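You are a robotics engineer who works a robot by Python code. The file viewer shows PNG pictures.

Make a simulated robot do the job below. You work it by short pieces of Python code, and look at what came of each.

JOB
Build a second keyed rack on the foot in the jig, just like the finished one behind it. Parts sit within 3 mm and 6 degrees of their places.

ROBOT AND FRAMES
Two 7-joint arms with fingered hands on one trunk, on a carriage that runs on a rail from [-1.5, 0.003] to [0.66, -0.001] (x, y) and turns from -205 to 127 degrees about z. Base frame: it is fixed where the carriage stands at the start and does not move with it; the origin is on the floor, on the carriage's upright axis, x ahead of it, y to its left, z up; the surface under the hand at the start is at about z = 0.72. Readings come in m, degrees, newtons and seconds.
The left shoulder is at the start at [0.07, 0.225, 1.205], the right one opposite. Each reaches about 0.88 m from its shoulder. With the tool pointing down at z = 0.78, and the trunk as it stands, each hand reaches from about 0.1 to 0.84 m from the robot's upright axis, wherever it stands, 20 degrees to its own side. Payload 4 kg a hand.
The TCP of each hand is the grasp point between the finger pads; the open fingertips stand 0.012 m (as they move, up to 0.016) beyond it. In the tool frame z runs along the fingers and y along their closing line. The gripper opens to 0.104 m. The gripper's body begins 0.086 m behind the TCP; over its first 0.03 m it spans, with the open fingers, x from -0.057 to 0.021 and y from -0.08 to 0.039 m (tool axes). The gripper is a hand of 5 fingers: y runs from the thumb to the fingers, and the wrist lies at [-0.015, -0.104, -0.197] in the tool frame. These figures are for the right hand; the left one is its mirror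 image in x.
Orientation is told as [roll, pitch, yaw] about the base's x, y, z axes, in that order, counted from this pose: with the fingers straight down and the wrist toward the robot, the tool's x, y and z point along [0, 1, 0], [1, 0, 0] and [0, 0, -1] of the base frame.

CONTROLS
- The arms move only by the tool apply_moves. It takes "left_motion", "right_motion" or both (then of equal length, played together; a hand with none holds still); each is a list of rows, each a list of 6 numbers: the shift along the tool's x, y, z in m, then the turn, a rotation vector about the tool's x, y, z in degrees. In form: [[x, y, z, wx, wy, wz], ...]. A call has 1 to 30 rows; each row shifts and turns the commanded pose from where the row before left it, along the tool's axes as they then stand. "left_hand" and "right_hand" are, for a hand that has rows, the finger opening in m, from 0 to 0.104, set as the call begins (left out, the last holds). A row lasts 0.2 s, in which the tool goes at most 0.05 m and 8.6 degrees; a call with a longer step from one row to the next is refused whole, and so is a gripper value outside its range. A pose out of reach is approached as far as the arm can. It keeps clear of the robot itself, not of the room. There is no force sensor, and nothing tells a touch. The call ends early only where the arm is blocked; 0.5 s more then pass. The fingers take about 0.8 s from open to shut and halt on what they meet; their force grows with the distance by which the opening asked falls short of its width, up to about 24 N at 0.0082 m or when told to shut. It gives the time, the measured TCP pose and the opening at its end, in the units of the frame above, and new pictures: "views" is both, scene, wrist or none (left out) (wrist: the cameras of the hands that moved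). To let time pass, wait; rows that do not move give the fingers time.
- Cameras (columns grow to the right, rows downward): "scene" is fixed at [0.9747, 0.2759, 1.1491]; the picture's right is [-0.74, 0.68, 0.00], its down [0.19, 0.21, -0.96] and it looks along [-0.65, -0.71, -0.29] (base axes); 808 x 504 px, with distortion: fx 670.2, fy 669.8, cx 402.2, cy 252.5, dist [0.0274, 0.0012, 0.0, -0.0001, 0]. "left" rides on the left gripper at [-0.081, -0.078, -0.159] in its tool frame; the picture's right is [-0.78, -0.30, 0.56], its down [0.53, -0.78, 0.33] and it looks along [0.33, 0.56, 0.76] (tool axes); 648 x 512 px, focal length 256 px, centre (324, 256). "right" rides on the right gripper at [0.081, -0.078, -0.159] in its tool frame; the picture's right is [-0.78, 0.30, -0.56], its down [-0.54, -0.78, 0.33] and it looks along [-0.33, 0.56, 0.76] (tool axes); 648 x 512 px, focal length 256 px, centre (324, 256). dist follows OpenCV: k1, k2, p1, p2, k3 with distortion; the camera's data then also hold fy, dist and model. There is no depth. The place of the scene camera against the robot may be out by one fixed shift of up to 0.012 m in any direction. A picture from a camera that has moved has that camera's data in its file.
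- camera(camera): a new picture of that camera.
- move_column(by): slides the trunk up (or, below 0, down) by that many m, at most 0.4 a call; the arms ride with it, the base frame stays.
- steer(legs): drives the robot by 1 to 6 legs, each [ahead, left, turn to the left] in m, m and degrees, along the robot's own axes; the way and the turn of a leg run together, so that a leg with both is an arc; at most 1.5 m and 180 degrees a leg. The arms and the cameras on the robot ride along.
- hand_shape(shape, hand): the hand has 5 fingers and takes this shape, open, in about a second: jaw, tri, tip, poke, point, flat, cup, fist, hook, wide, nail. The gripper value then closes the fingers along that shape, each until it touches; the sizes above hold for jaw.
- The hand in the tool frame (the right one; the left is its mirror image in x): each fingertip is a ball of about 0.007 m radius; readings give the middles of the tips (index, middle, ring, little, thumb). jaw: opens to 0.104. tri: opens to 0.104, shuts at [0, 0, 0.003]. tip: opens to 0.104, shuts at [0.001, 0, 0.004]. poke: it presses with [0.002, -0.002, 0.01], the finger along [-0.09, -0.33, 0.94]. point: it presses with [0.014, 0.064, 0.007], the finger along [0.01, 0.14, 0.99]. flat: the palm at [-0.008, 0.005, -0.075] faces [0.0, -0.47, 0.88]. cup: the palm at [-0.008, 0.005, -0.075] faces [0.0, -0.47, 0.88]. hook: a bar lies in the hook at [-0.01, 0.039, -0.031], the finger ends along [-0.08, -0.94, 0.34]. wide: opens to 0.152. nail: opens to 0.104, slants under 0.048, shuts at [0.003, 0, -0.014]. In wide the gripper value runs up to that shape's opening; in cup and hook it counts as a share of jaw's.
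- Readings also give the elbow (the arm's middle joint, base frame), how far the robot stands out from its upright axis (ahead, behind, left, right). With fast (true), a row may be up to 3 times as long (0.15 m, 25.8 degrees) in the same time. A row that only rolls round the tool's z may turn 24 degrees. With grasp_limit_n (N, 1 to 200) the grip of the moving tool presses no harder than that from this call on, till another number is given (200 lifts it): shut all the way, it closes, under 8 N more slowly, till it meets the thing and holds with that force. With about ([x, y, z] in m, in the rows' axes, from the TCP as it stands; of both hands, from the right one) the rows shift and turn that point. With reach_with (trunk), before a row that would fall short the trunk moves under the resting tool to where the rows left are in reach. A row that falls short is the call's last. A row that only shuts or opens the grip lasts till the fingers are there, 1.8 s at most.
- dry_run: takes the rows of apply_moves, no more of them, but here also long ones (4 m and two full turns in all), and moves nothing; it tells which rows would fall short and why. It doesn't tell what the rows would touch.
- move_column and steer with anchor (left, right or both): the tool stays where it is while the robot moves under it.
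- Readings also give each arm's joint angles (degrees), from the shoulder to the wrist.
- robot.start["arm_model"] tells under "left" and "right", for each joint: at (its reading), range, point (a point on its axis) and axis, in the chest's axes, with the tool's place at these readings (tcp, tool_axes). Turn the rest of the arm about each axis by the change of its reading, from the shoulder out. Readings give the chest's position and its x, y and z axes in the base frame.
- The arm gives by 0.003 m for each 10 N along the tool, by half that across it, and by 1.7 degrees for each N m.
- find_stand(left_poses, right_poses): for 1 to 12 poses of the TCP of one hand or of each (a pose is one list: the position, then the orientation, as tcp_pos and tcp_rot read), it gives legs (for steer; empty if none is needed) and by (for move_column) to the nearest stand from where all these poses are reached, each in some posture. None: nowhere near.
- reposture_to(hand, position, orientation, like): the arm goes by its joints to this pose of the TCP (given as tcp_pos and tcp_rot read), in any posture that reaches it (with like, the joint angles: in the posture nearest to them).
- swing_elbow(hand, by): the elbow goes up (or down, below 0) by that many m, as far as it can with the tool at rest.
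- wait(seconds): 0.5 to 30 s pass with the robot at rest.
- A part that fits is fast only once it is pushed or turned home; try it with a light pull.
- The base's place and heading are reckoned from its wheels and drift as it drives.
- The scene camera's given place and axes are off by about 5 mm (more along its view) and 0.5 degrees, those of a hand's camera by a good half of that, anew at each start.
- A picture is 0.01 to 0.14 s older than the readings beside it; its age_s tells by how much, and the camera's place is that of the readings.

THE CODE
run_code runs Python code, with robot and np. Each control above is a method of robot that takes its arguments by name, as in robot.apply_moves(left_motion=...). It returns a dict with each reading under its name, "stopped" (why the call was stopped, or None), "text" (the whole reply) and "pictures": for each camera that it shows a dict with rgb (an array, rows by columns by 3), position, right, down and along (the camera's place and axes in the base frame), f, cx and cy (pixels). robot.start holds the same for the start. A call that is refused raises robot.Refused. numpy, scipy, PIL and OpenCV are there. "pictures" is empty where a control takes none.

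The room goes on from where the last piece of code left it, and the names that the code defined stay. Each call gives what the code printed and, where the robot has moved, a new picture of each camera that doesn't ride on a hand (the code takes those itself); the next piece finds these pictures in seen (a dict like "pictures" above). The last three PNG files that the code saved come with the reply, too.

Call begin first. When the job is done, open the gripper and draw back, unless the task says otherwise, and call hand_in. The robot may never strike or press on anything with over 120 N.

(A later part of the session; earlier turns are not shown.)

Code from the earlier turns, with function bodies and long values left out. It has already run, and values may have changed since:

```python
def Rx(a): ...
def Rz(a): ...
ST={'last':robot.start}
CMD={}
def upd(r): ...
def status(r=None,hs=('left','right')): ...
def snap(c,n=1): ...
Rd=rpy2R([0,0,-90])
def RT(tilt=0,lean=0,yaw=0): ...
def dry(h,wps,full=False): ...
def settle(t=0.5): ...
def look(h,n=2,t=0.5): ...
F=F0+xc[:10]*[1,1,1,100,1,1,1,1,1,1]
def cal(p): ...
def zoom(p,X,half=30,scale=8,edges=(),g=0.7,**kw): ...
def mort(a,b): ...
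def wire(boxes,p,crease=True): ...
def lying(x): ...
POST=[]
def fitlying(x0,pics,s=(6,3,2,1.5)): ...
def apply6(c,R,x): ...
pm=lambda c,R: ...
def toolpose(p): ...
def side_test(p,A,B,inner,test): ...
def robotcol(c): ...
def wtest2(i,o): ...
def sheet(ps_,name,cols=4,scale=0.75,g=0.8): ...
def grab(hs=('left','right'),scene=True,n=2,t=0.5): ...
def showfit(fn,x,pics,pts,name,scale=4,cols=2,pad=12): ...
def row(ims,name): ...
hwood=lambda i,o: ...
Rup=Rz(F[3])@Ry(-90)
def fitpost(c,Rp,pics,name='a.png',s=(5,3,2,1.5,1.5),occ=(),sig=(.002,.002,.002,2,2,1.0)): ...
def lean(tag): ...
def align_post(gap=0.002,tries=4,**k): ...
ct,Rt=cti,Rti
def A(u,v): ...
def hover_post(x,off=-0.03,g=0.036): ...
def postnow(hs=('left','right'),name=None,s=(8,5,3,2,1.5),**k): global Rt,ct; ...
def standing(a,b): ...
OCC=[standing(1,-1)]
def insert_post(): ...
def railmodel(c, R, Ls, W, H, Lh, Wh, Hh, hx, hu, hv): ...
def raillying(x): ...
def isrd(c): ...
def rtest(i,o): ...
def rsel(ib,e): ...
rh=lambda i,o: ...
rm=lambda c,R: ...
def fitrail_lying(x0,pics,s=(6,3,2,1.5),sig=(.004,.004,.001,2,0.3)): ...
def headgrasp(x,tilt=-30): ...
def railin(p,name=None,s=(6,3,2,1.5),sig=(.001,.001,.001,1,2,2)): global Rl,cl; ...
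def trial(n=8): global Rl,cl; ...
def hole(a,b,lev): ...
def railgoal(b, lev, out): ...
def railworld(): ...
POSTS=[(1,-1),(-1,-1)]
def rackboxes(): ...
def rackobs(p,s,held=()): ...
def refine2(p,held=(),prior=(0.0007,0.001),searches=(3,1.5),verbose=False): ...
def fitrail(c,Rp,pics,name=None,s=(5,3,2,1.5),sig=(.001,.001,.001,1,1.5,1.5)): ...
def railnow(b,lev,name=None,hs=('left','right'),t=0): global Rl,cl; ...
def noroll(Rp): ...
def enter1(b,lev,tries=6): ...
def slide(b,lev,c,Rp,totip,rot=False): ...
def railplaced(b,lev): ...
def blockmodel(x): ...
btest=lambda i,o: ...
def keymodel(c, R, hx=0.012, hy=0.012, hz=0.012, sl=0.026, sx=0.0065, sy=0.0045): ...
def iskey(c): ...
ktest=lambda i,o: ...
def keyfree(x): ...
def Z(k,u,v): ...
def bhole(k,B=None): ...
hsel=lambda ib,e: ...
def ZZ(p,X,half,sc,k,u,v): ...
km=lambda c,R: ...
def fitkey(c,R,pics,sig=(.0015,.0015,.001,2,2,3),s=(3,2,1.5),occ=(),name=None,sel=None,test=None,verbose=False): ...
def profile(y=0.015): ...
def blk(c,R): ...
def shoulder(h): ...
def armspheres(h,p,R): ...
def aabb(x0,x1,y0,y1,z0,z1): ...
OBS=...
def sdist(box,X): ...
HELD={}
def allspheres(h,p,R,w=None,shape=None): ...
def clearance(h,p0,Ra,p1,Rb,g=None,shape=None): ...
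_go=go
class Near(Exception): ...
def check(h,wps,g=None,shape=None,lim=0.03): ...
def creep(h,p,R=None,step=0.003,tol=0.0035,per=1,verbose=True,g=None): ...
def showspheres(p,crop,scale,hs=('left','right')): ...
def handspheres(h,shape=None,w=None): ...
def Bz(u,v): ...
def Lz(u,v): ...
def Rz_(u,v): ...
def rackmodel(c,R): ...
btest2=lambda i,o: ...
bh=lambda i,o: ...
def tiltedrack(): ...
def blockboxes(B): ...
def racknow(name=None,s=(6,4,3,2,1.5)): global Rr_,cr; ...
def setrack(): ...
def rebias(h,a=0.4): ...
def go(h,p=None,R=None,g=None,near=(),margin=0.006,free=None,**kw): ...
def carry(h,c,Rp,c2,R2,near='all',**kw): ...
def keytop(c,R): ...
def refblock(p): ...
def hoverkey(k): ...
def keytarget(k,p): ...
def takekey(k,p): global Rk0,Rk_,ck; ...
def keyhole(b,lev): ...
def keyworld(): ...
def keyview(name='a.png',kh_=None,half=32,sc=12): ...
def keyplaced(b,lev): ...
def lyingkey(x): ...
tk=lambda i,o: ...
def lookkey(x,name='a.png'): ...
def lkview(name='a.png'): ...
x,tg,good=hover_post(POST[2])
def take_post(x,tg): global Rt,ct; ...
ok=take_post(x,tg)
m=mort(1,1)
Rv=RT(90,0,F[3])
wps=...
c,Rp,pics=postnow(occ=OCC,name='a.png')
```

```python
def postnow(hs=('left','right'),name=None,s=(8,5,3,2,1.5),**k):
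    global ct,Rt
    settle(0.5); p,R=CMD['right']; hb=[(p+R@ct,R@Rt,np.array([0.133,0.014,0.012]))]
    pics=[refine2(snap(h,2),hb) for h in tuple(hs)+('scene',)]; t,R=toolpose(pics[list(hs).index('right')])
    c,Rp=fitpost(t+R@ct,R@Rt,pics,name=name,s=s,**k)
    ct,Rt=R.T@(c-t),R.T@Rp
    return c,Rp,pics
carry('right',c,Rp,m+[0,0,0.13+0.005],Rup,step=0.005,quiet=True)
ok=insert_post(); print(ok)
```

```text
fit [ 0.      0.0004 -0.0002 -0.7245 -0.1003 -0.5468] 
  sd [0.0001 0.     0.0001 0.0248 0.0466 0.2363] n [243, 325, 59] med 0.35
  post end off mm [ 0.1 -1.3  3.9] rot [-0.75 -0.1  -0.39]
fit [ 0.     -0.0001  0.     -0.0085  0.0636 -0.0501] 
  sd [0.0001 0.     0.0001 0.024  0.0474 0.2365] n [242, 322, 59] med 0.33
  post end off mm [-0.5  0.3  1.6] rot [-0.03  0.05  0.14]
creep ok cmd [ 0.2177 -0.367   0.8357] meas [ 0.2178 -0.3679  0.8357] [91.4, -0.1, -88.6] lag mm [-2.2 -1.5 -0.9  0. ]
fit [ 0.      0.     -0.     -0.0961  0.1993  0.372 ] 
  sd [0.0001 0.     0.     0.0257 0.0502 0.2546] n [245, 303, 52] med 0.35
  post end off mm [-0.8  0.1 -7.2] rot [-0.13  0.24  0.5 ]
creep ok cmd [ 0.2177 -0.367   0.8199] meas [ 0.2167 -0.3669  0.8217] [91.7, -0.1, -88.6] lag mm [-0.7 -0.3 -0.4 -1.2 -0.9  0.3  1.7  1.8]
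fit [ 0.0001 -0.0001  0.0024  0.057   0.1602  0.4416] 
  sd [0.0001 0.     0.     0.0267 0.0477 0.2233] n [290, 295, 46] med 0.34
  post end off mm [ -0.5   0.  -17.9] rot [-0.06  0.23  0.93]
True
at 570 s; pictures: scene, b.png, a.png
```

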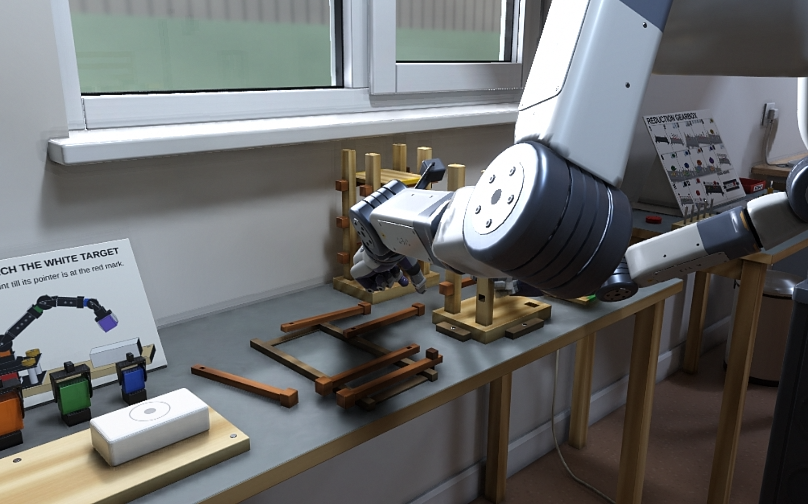

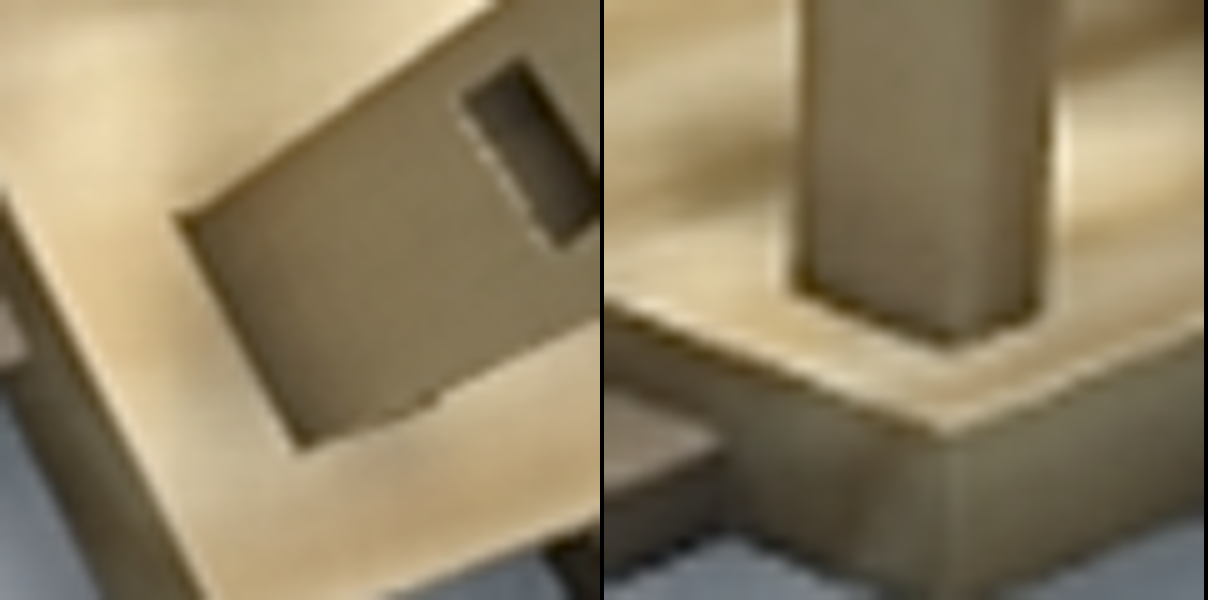

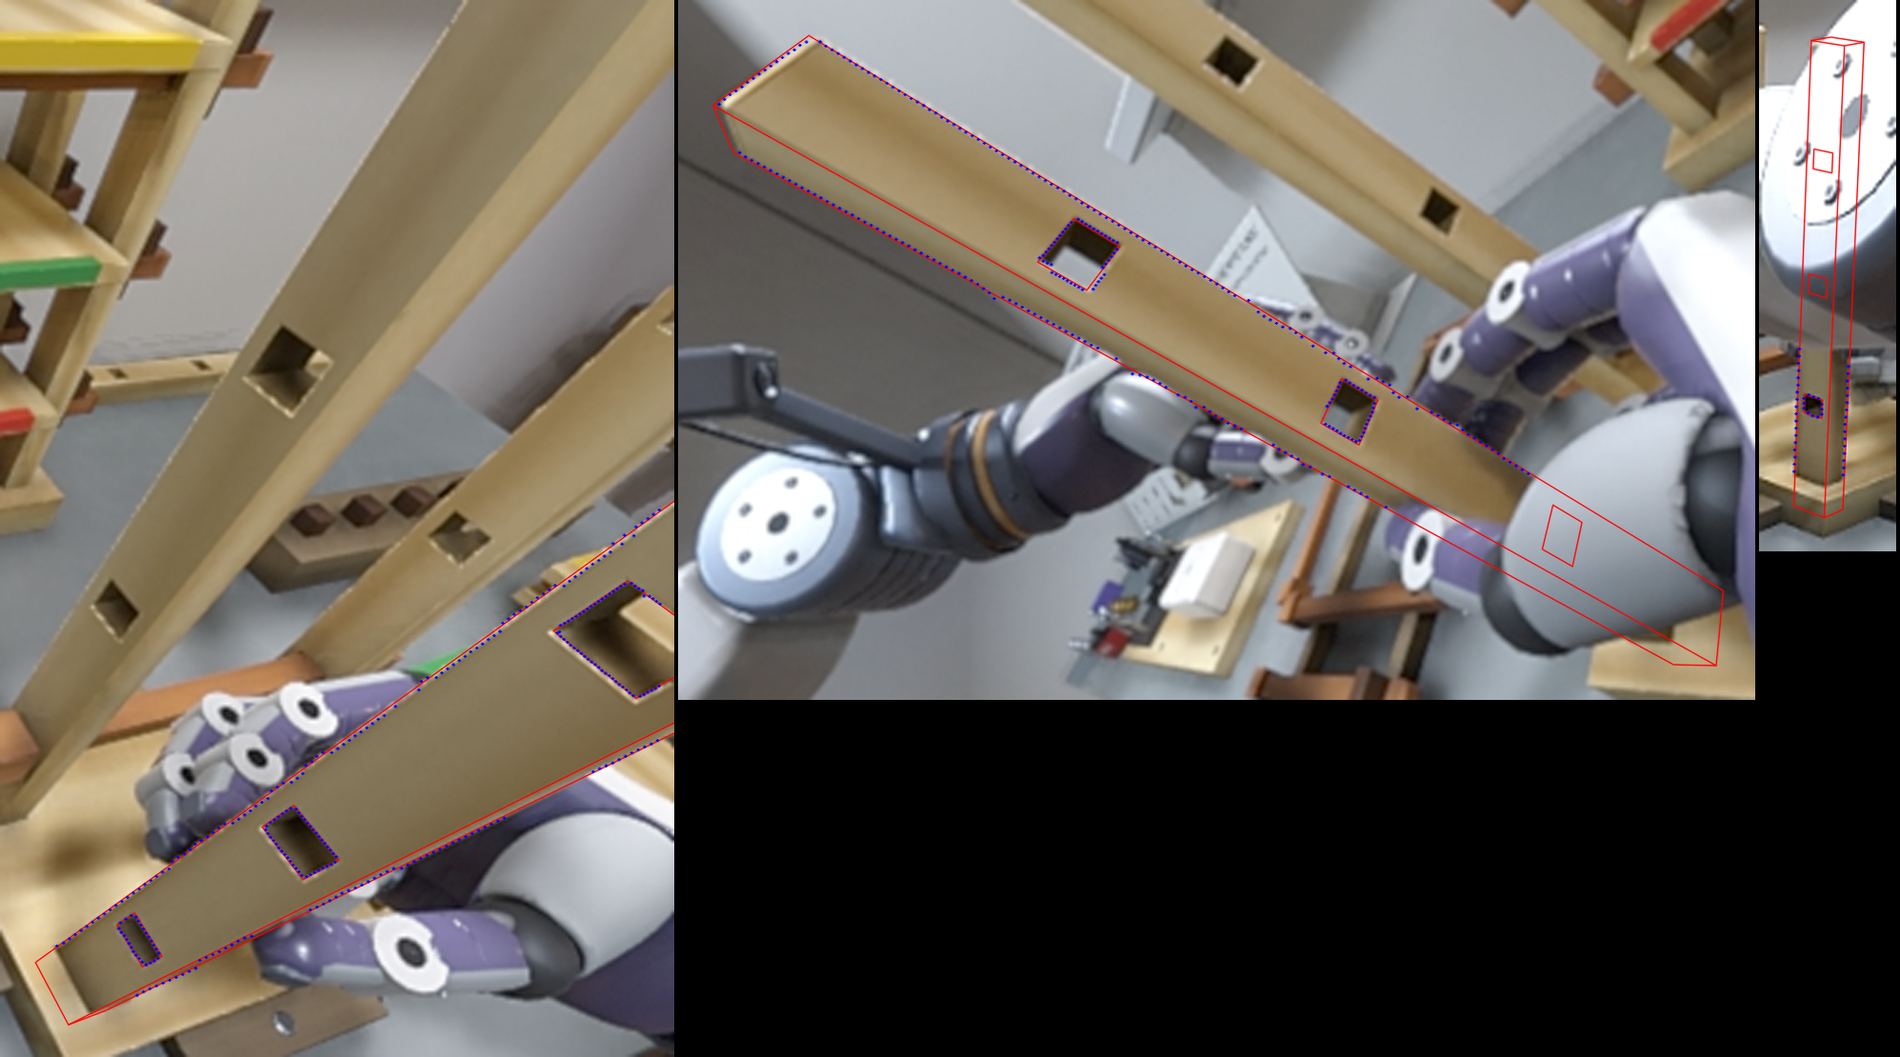

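```python
def release_post(a,b):
    global OCC
    _go('right',CMD['right'][0]+[0,0,0.003],quiet=True); _go('right',g=0.038,hold=4,quiet=True); HELD['right']=None
    p0=CMD['right'][0].copy(); check('right',[(p0+[-0.035,0,0],CMD['right'][1])])
    go('right',p0+[-0.035,0,0],step=0.012,near=('rack',),quiet=True)
    POSTS.append((a,b)); OCC=rackboxes(); setrack()
release_post(1,1)
go('right',(0.16,-0.325,0.85),quiet=True); go('right',(0.0,-0.325,0.87),quiet=True); go('right',(-0.08,-0.40,0.87),RT(0),quiet=True)
c_,R_=standing(1,1)[:2]
pics=[refine2(snap(h,2)) for h in ('left','scene')]; 
x=POST[3]; tg=np.array([x[0],x[1],0.7315])+Rz(x[3])@np.array([-0.03,0,0])
for ln in (0,-10,-20):
    R_=Rz(x[3])@Rx(ln)@Rd
    print(ln); check('right',[(tg+[0,0.05,0.09],R_),(tg+[0,0,0.026],R_),(tg,R_)],g=0.034); dry('right',[(tg+[0,0.05,0.09],R_),(tg+[0,0,0.026],R_),(tg,R_)])
```

```text
[ 0.183 -0.367  0.823] {'rack': (np.float64(11.0), 0.0, 6), 'shelves': (np.float64(14.2), 1.0, 39), 'rail': (np.float64(18.1), 1.0, 8)}
0
[-0.118 -0.647  0.822] {}
[-0.118 -0.697  0.758] {'table': (np.float64(26.5), 1.0, 0), 'wall': (np.float64(-1.8), 1.0, 2), 'posts': (np.float64(17.0), 1.0, 5)}
[-0.118 -0.697  0.732] {'table': (np.float64(0.5), 1.0, 0), 'wall': (np.float64(-1.8), 0.0, 2), 'posts': (np.float64(8.1), 1.0, 20)}
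every row is in reach
-10
[-0.118 -0.647  0.822] {}
[-0.118 -0.697  0.758] {'table': (np.float64(22.9), 1.0, 20), 'wall': (np.float64(2.7), 1.0, 2), 'posts': (np.float64(13.7), 1.0, 20)}
[-0.118 -0.697  0.732] {'table': (np.float64(-3.1), 1.0, 20), 'wall': (np.float64(2.7), 0.0, 2), 'posts': (np.float64(7.1), 0.75, 20)}
every row is in reach
-20
[-0.118 -0.647  0.822] {}
[-0.118 -0.697  0.758] {'table': (np.float64(18.5), 1.0, 20), 'wall': (np.float64(7.7), 1.0, 1), 'posts': (np.float64(9.4), 1.0, 20)}
[-0.118 -0.697  0.732] {'table': (np.float64(-7.5), 1.0, 20), 'wall': (np.float64(7.7), 0.0, 1), 'posts': (np.float64(5.4), 0.5, 20)}
every row is in reach
at 579 s; pictures: scene
```

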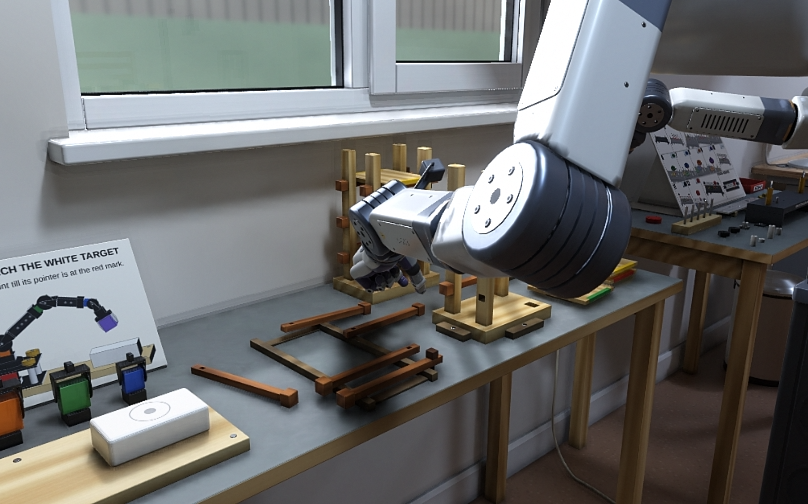

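```python
def tgt(x,z,dy=0.015,off=-0.022): return np.array([x[0],x[1],z])+Rz(x[3])@np.array([off,dy,0])
go('right',tgt(x,0.82,0.05),RT(0,0,x[3]),g=0.058,quiet=True)
p=cal(look('right')); x,pts=fitlying(x,[p],s=(8,4,2,1.5))
go('right',tgt(x,0.765,0.025),RT(0,0,x[3]),step=0.015,quiet=True)
p=cal(look('right')); x,pts=fitlying(x,[p])
row([zoom(p,(x[0],x[1],0.73),(200,150),3,wire(lying(x)[0],p),pts=pts[0])],'a.png')
print(ST['last']['right_fingertips'],ST['last']['right_grip_width'])
check('right',[(tgt(x,0.76),CMD['right'][1]),(tgt(x,0.7325),CMD['right'][1])])
```

```text
fit [-0.0887 -0.6966  0.7364 -1.5597  0.2595  0.0218  0.0158  0.068   0.0106  0.0126] 
  sd [0.0001 0.0002 0.0003 0.0547 0.     0.     0.     0.     0.     0.    ] n [183] med 0.11
fit [-0.0878 -0.6968  0.7355 -1.5496  0.2595  0.0218  0.0158  0.068   0.0106  0.0126] 
  sd [0.0001 0.0001 0.0002 0.0462 0.     0.     0.     0.     0.     0.    ] n [213] med 0.12
[[0.0084, 0.0365, 0.0046], [-0.0083, 0.0361, 0.004], [-0.0248, -0.0072, -0.0561], [-0.0358, -0.0081, -0.0622], [-0.0005, -0.0367, 0.0016]] 0.0566
[-0.109 -0.681  0.76 ] {'table': (np.float64(29.0), 1.0, 5), 'wall': (np.float64(9.2), 1.0, 2), 'posts': (np.float64(15.5), 1.0, 0)}
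[-0.109 -0.681  0.732] {'table': (np.float64(1.5), 1.0, 5), 'wall': (np.float64(9.2), 0.0, 2), 'posts': (np.float64(0.6), 1.0, 0)}
at 584 s; pictures: scene, a.png
```

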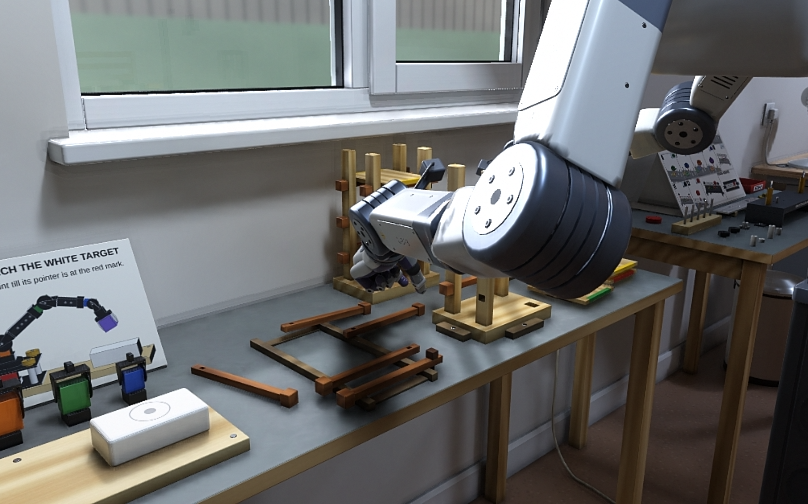

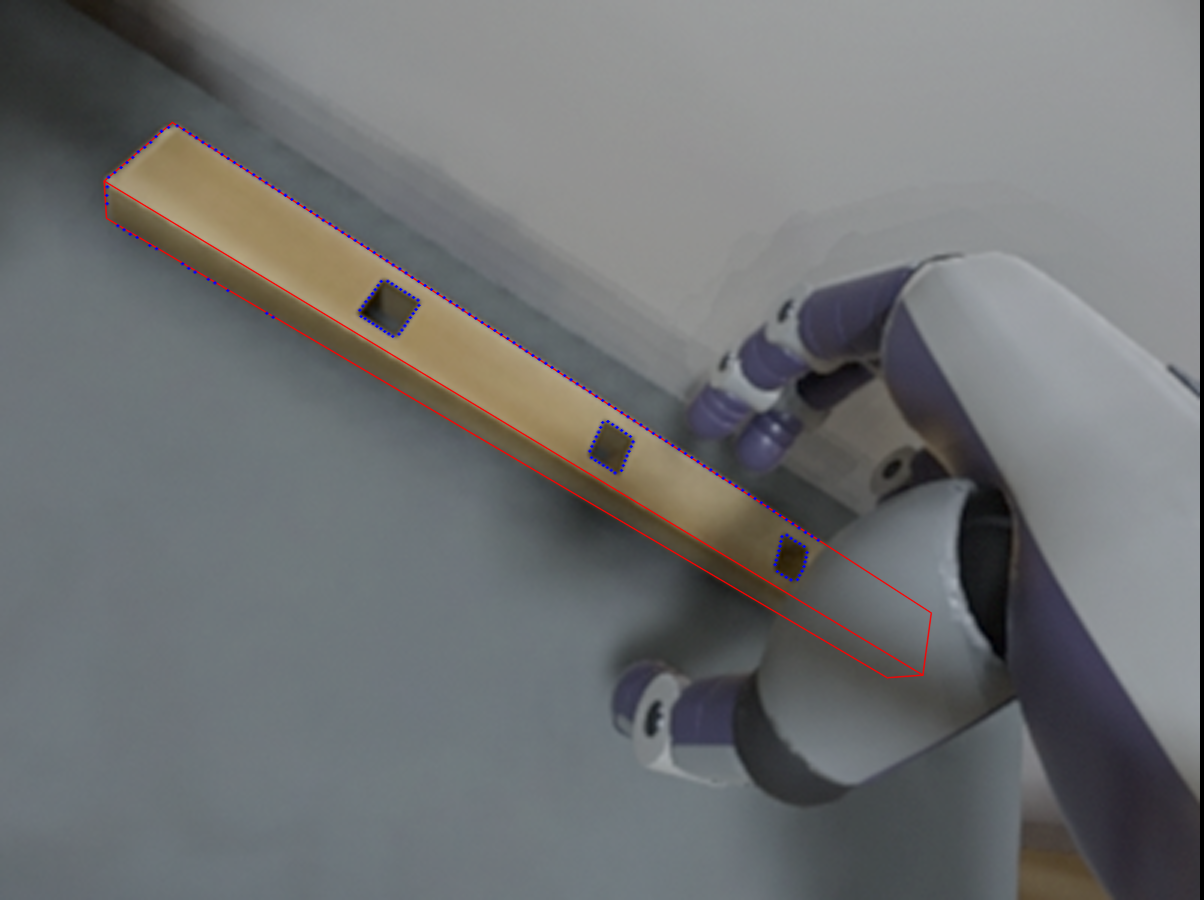

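```python
go('right',tgt(x,0.755,0.0135,0.0),step=0.01,quiet=True,margin=0.004)
if creep('right',tgt(x,0.7335,0.0135,0.0),step=0.004,tol=0.003):
    _go('right',CMD['right'][0]+[0,0.05,0],step=0.006)
    _go('right',CMD['right'][0]+[0,-0.005,0],step=0.006,quiet=True)
    _go('right',CMD['right'][0]+[0,0,0.03],step=0.01,quiet=True)
    x[1]+=0.045; p=cal(look('right')); x,pts=fitlying(x,[p],s=(10,6,3,2,1.5))
    row([zoom(p,(x[0],x[1],0.73),(200,150),3,wire(lying(x)[0],p),pts=pts[0])],'a.png')
```

```text
creep ok cmd [-0.0875 -0.6833  0.7335] meas [-0.0872 -0.6851  0.7339] [0.0, -0.1, -91.5] lag mm [-0.2  0.1 -0.5 -0.9 -0.5  0.4]
right at [-0.0879 -0.6334  0.7343] [0.0, -0.1, -91.5] err mm [-0.4 -0.1  0.8] deg [-0.  0.  0.] w 0.057
fit [-0.0872 -0.6513  0.7359 -1.1399  0.2595  0.0218  0.0158  0.068   0.0106  0.0126] 
  sd [0.0001 0.0001 0.0002 0.0554 0.     0.     0.     0.     0.     0.    ] n [186] med 0.1
at 594 s; pictures: scene, a.png
```

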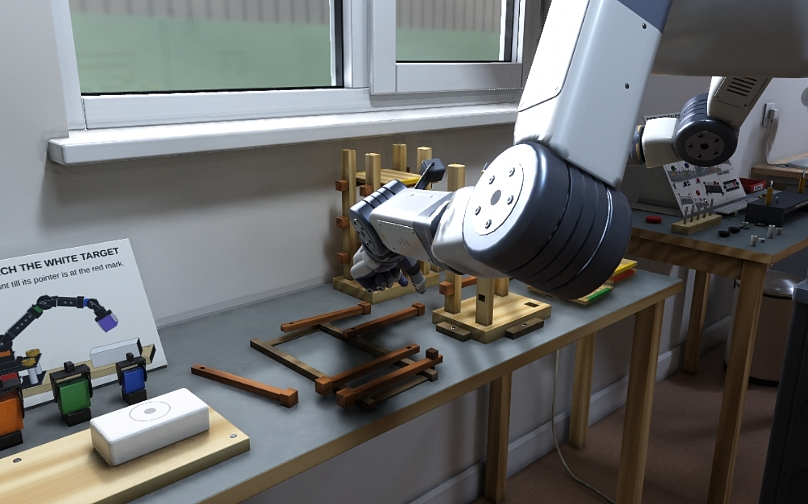

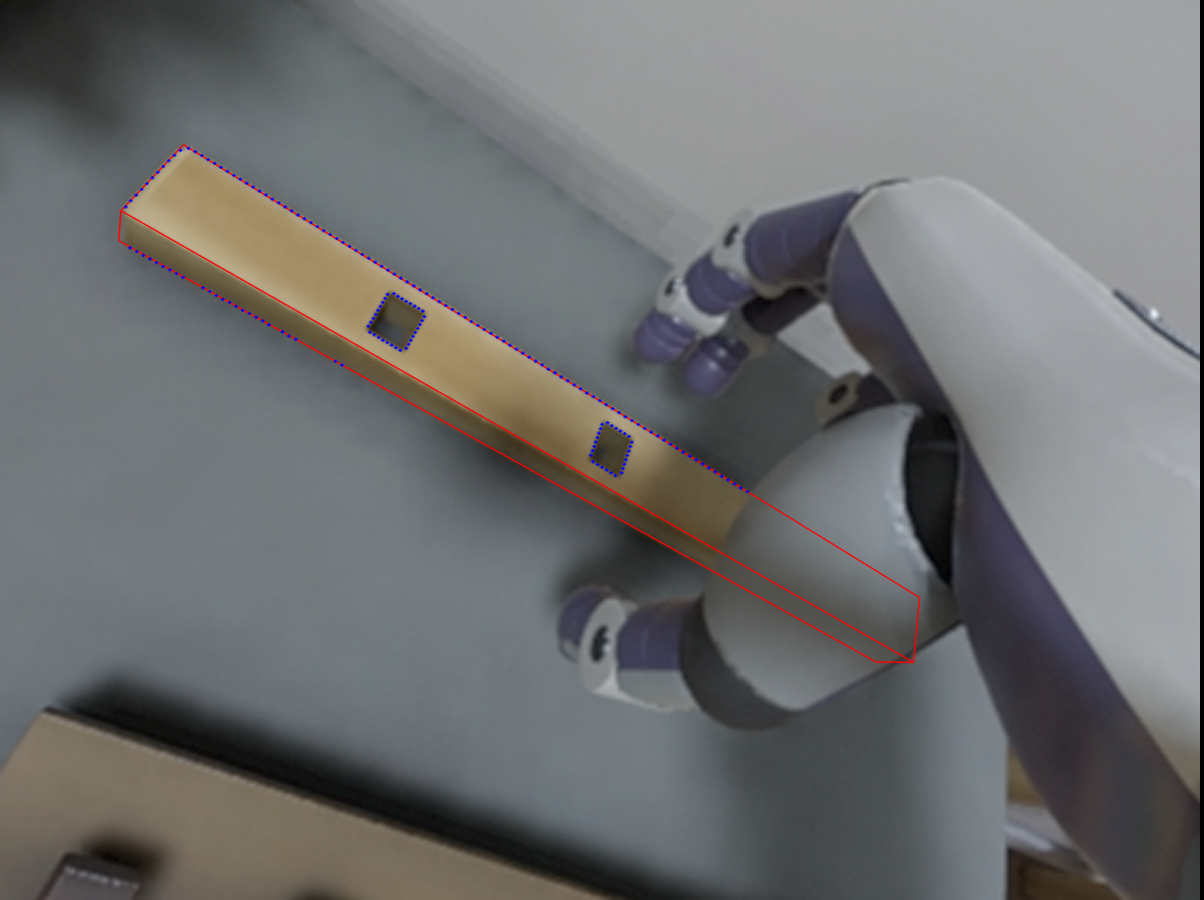

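```python
OBS['posts']=[lying(x)[0][0]]
go('left',(0.33,-0.345,0.82),RT(-40),quiet=True)
go('right',tgt(x,0.757,0,-0.025),RT(0,0,x[3]),g=0.036,step=0.015,quiet=True)
p=cal(look('right')); x2,pts=fitlying(x,[p]); good=len(pts[0])>100 and np.abs(x2[:2]-x[:2]).max()<0.003
t,R=toolpose(p); print(good,t-CMD['right'][0])
if good:
    OBS['posts']=[]; ok=take_post(x2,tgt(x2,0.732,0,-0.025)); print(ok)
    m=mort(-1,1)
    wps=[((-0.13,-0.58,0.83),RT(0)),((-0.13,-0.46,0.89),RT(0)),((-0.08,-0.40,0.89),Rv),((0.0,-0.355,0.89),Rv),((m[0]-0.004,-0.355,0.885),Rv),((m[0]-0.004,m[1],0.863),Rv)]
    check('right',wps+[((m[0]-0.004,m[1],0.825),Rv)],lim=0.04); dry('right',wps+[((m[0]-0.004,m[1],0.825),Rv)])
```

```text
fit [-0.0876 -0.6506  0.7362 -1.2307  0.2595  0.0218  0.0158  0.068   0.0106  0.0126] 
  sd [0.0001 0.0001 0.0002 0.0444 0.     0.     0.     0.     0.     0.    ] n [212] med 0.12
True [0.0004 0.0012 0.0005]
creep ok cmd [-0.1126 -0.6501  0.732 ] meas [-0.1122 -0.6506  0.7318] [-0.1, 0.1, -91.1] lag mm [-1.2  0.2  0.7  0.  -0.5  1.1 -0.2]
right at [-0.1123 -0.6501  0.732 ] [-0.1, 0.2, -91.1] err mm [ 0.3 -0.   0. ] deg [0.2 0.1 0. ] w 0.0162
[[0.0093, 0.0137, 0.0044], [-0.0082, 0.0133, 0.0036], [-0.025, -0.0063, -0.0606], [-0.0362, -0.0066, -0.0653], [0.0001, -0.019, 0.0028]]
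fit [-0.0879 -0.6478  0.7357 -2.7999  0.2595  0.0218  0.0158  0.068   0.0106  0.0126] 
  sd [0.0001 0.0001 0.0001 0.0428 0.     0.     0.     0.     0.     0.    ] n [246] med 0.18
in hand [ 0.0246 -0.0017  0.0047]
right at [-0.1116 -0.6505  0.7718] [-0.1, 0.1, -91.1] err mm [ 1.  -0.4 -0.2] deg [0.1 0.1 0. ] w 0.0161
True
[-0.13 -0.58  0.83] {'table': (np.float64(34.3), 0.0, 46), 'model': (np.float64(34.6), 0.0, 62)}
[-0.13 -0.46  0.89] {}
[-0.08 -0.4   0.89] {'shelves': (np.float64(22.1), 0.98, 46)}
[ 0.    -0.355  0.89 ] {'shelves': (np.float64(22.2), 0.0, 46)}
[ 0.094 -0.355  0.885] {'rack': (np.float64(28.6), 1.0, 2), 'shelves': (np.float64(21.8), 0.07, 46)}
[ 0.094 -0.365  0.863] {'table': (np.float64(32.7), 1.0, 46), 'rack': (np.float64(9.7), 1.0, 46), 'rail': (np.float64(36.7), 1.0, 15)}
[ 0.094 -0.365  0.825] {'table': (np.float64(-5.3), 1.0, 46), 'rack': (np.float64(-22.0), 0.83, 46), 'shelves': (np.float64(10.0), 1.0, 35), 'rail': (np.float64(21.5), 1.0, 7)}
every row is in reach
at 604 s; pictures: scene
```

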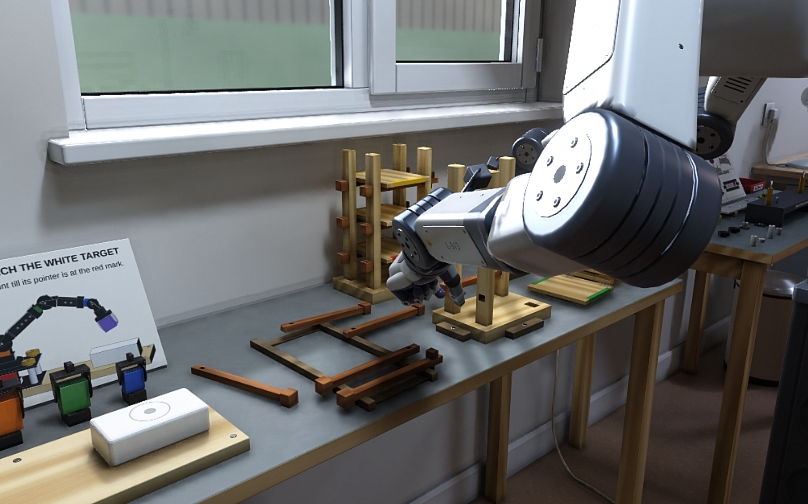

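```python
for p_,R_ in wps: go('right',p_,R_,quiet=True,step=0.03,astep=6)
status(hs=('right',))
c,Rp,pics=postnow(occ=OCC,name='a.png')
```

```text
right [0.0918, -0.3656, 0.8636] [90.0, 0.0, -90.3] w 0.0151 J [-19.9, 13.6, -8.2, 89.5, 121.3, -48.9, -30.0] el [-0.1412, 0.0284, 0.9869]
t 613.0 base [0.166, -0.0007, -90.4] chest [0.1605, -0.0003, 1.3051] stopped None
fit [-0.0009  0.0004  0.0002 -0.5277  0.1689 -0.7075] 
  sd [0.0001 0.     0.0001 0.0314 0.0582 0.3826] n [191, 317, 33] med 0.37
  post end off mm [-2.   4.7 15. ] rot [ 1.11  0.35 -0.85]
at 614 s; pictures: scene, a.png
```

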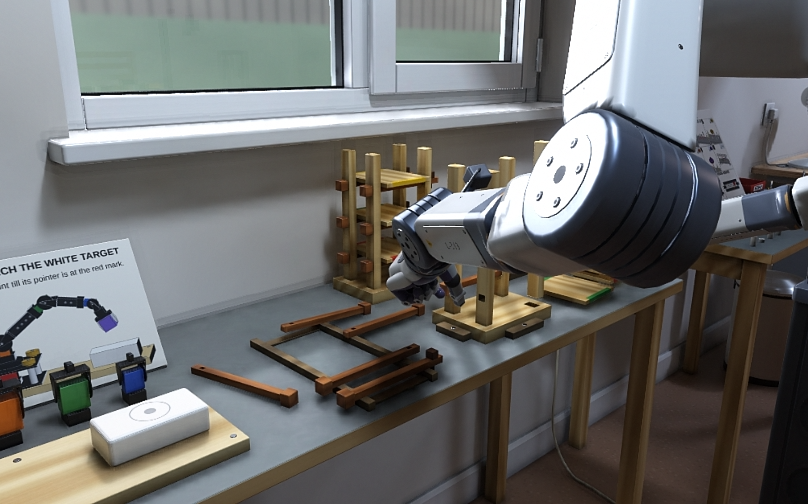

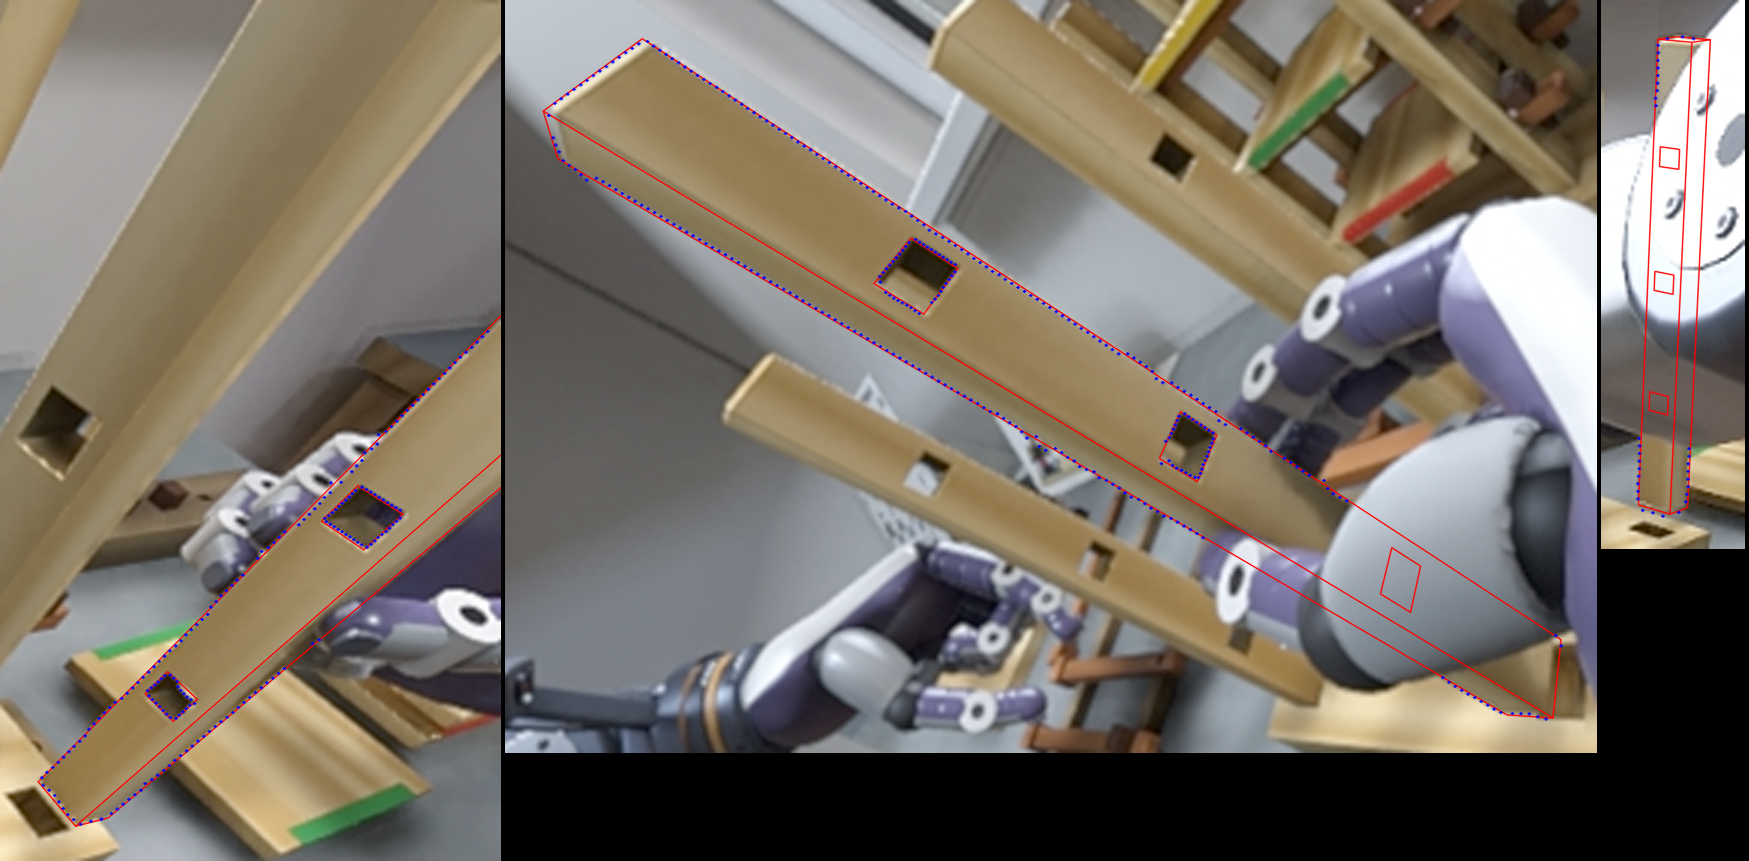

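```python
carry('right',c,Rp,m+[0,0,0.13+0.005],Rup,step=0.005,quiet=True)
ok=insert_post(); print(ok)
```

```text
fit [ 0.      0.     -0.     -0.0667 -0.1772 -0.4291] 
  sd [0.0001 0.     0.0001 0.0306 0.0615 0.3677] n [180, 321, 38] med 0.36
  post end off mm [ 0.6 -0.5  3.4] rot [-0.02 -0.39 -0.07]
creep ok cmd [ 0.0944 -0.3682  0.8419] meas [ 0.0935 -0.3694  0.843 ] [90.7, -1.3, -89.0] lag mm [-2.  -1.4  2.1  1.1]
fit [ 0.0001 -0.0004  0.0033  0.7342  0.6221 -0.529 ] 
  sd [0.0001 0.     0.0001 0.0307 0.0608 0.3603] n [187, 309, 36] med 0.33
  post end off mm [ 0.6 -0.4 -0.2] rot [ 0.46 -0.14 -0.61]
not in
False
at 618 s; pictures: scene, a.png, b.png
```

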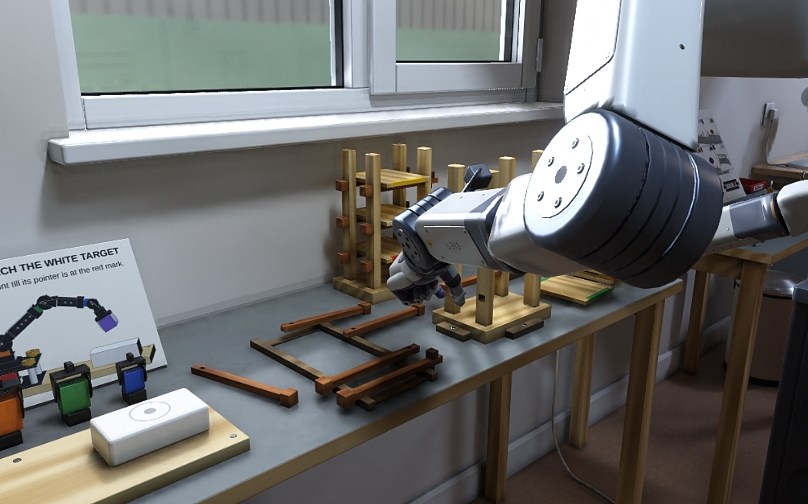

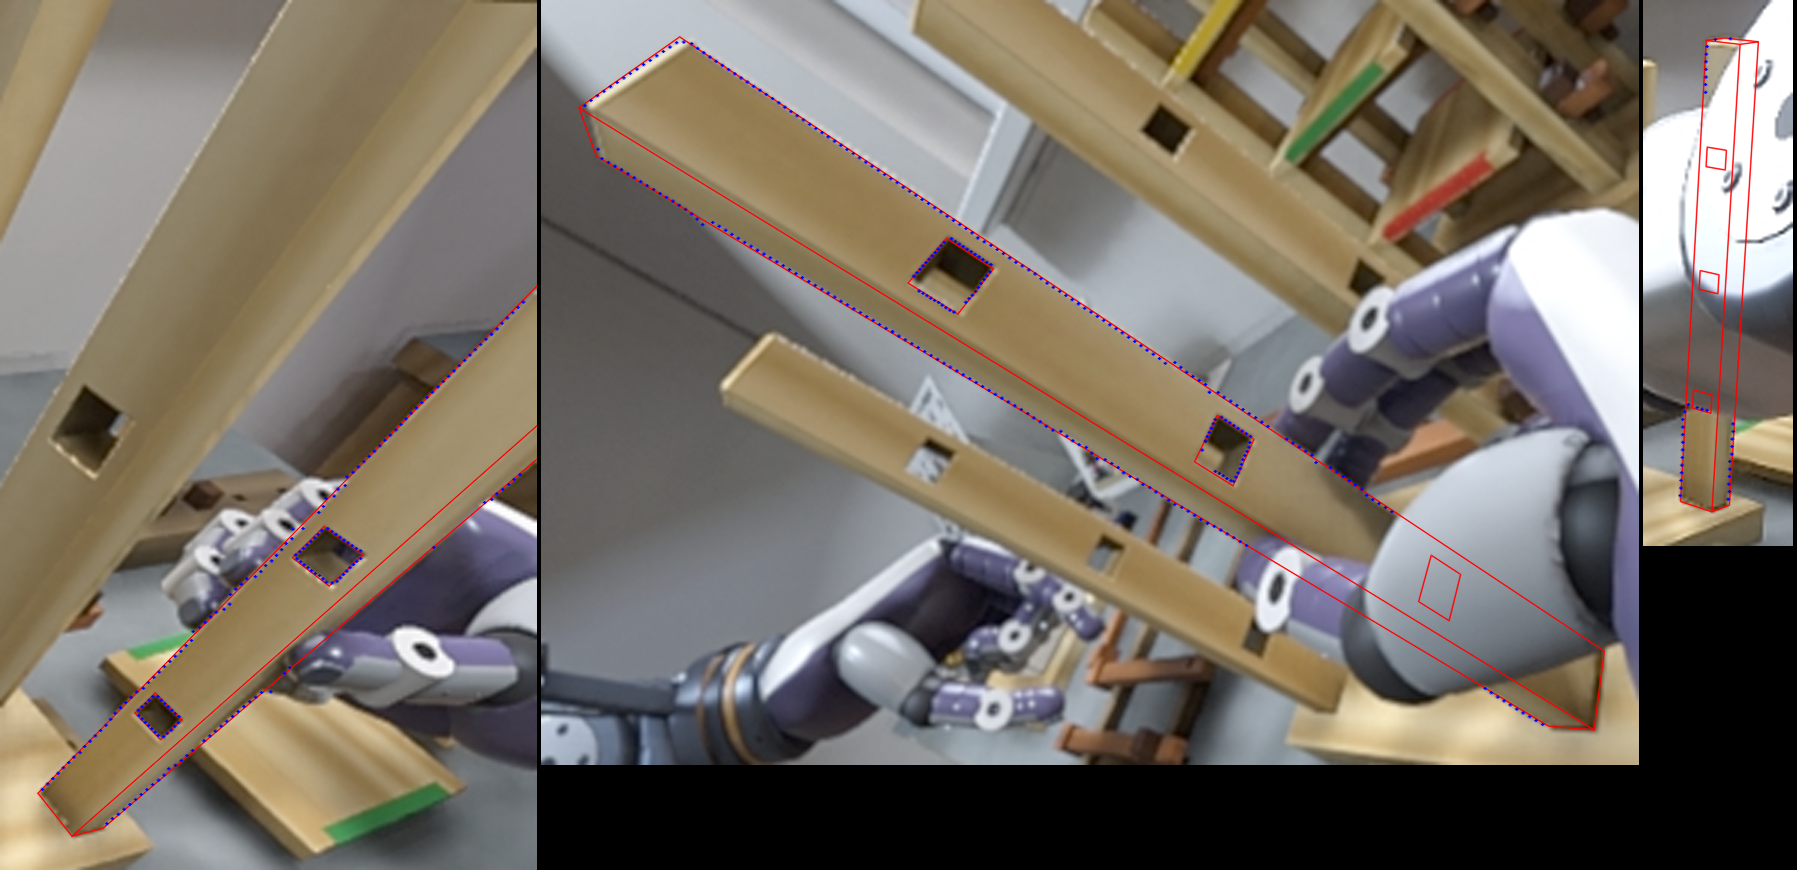

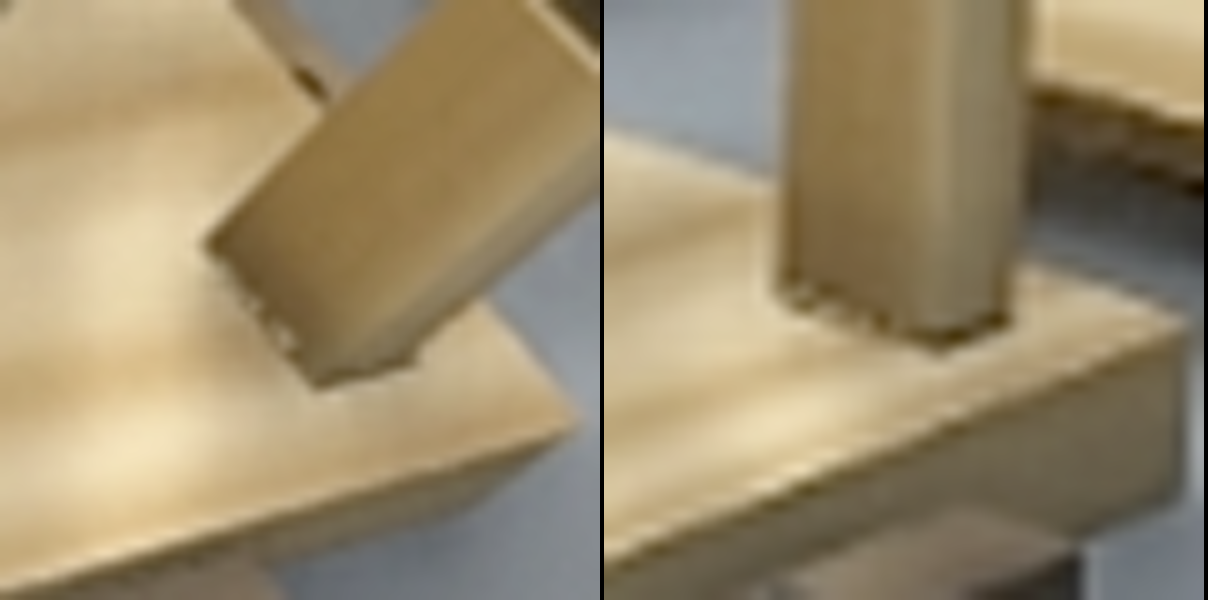

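```python
_go('right',CMD['right'][0]+[0,0,0.007],step=0.003,quiet=True)
m0=mort(-1,1); m=m0+[-0.0004,0,0]
c,Rp,pics=postnow(occ=OCC)
carry('right',c,Rp,m+[0,0,0.13+0.002],Rup,step=0.005,quiet=True)
ok=insert_post(); print(ok)
```

```text
fit [-0.0001  0.0003 -0.0022 -3.1049 -3.5015  2.7167] 
  sd [0.0001 0.0001 0.0001 0.0451 0.1097 0.5616] n [143, 176, 31] med 0.36
  post end off mm [ 8.3 -6.2  0.8] rot [-2.35 -3.29  2.18]
fit [-0.0017  0.0028  0.0006 -3.4001 -0.8847  1.5799] 
  sd [0.0001 0.0001 0.0001 0.0436 0.1098 0.5483] n [160, 159, 32] med 0.43
  post end off mm [ 0.3 -5.3  3.2] rot [-3.49 -0.89  1.19]
fit [ 0.0017 -0.0005 -0.0008  1.3834  5.5051 -2.1764] 
  sd [0.0001 0.     0.0001 0.0375 0.0601 0.3699] n [176, 313, 40] med 0.35
  post end off mm [-10.2   3.1   1. ] rot [ 1.42  5.48 -2.01]
fit [-0.     -0.0009  0.0006  1.8524 -0.8255 -0.6372] 
  sd [0.0001 0.     0.0001 0.0294 0.056  0.3673] n [188, 322, 42] med 0.32
  post end off mm [1.4 3.  3.3] rot [ 1.87 -0.74 -0.64]
fit [-0.0004  0.     -0.      0.0532  0.2047  0.1401] 
  sd [0.0001 0.     0.0001 0.0303 0.0524 0.3454] n [184, 329, 37] med 0.33
  post end off mm [-1.1  1.4  1.8] rot [0.46 0.1  0.02]
not aligned
False
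at 624 s; pictures: scene
```

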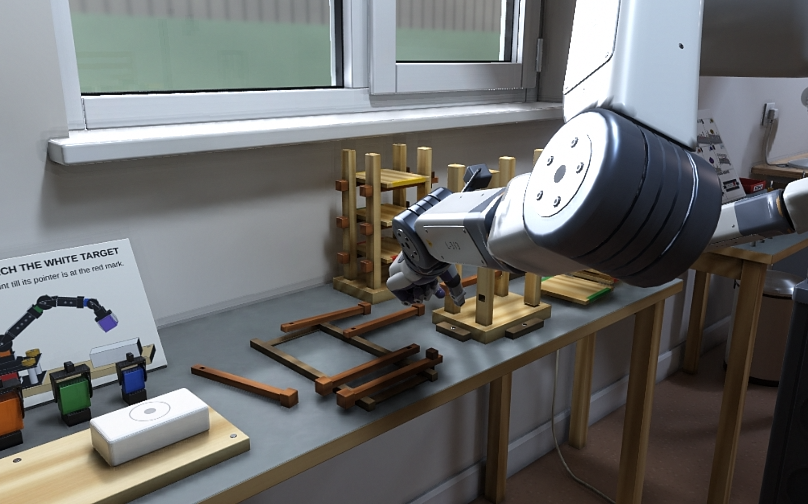

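```python
c,Rp,pics=postnow(occ=OCC,name='a.png'); status(hs=('right',)); print(ST['last']['right_fingertips'],ct,[np.round(q.get('dcorr',np.zeros(6))*1000,1) for q in pics])
row([zoom(pics[0],m,30,10,wire(pm(c,Rp)[0],pics[0])),zoom(pics[2],m,20,15),zoom(pics[1],m,25,12)],'b.png')
```

```text
fit [ 0.0002  0.0001  0.      0.0323 -0.1537 -0.3443] 
  sd [0.0001 0.     0.0001 0.03   0.0615 0.3451] n [185, 323, 37] med 0.33
  post end off mm [0.8 0.4 1.7] rot [-0.16 -0.08 -0.27]
right [0.095, -0.3679, 0.8477] [90.9, 1.2, -89.7] w 0.0167 J [-18.0, 13.0, -9.0, 85.0, 122.6, -50.5, -31.2] el [-0.1389, 0.0188, 0.9826]
t 624.7 base [0.166, -0.0007, -90.4] chest [0.1612, 0.0001, 1.3054] stopped None
[[0.0091, 0.0134, 0.0038], [-0.0082, 0.0138, 0.0041], [-0.0248, -0.0038, -0.0661], [-0.0374, -0.0059, -0.0713], [0.0013, -0.0191, 0.003]] [ 0.0263 -0.0037  0.0037] [array([ 0.2, -0.3,  1. , -0.1,  0.5,  0.6]), array([-0. , -0.2,  0.2,  0.6, -0.2, -0.5]), array([ 0.1, -0.1,  0. ,  0.3,  0.2,  0. ])]
at 625 s; pictures: scene, a.png, b.png
```

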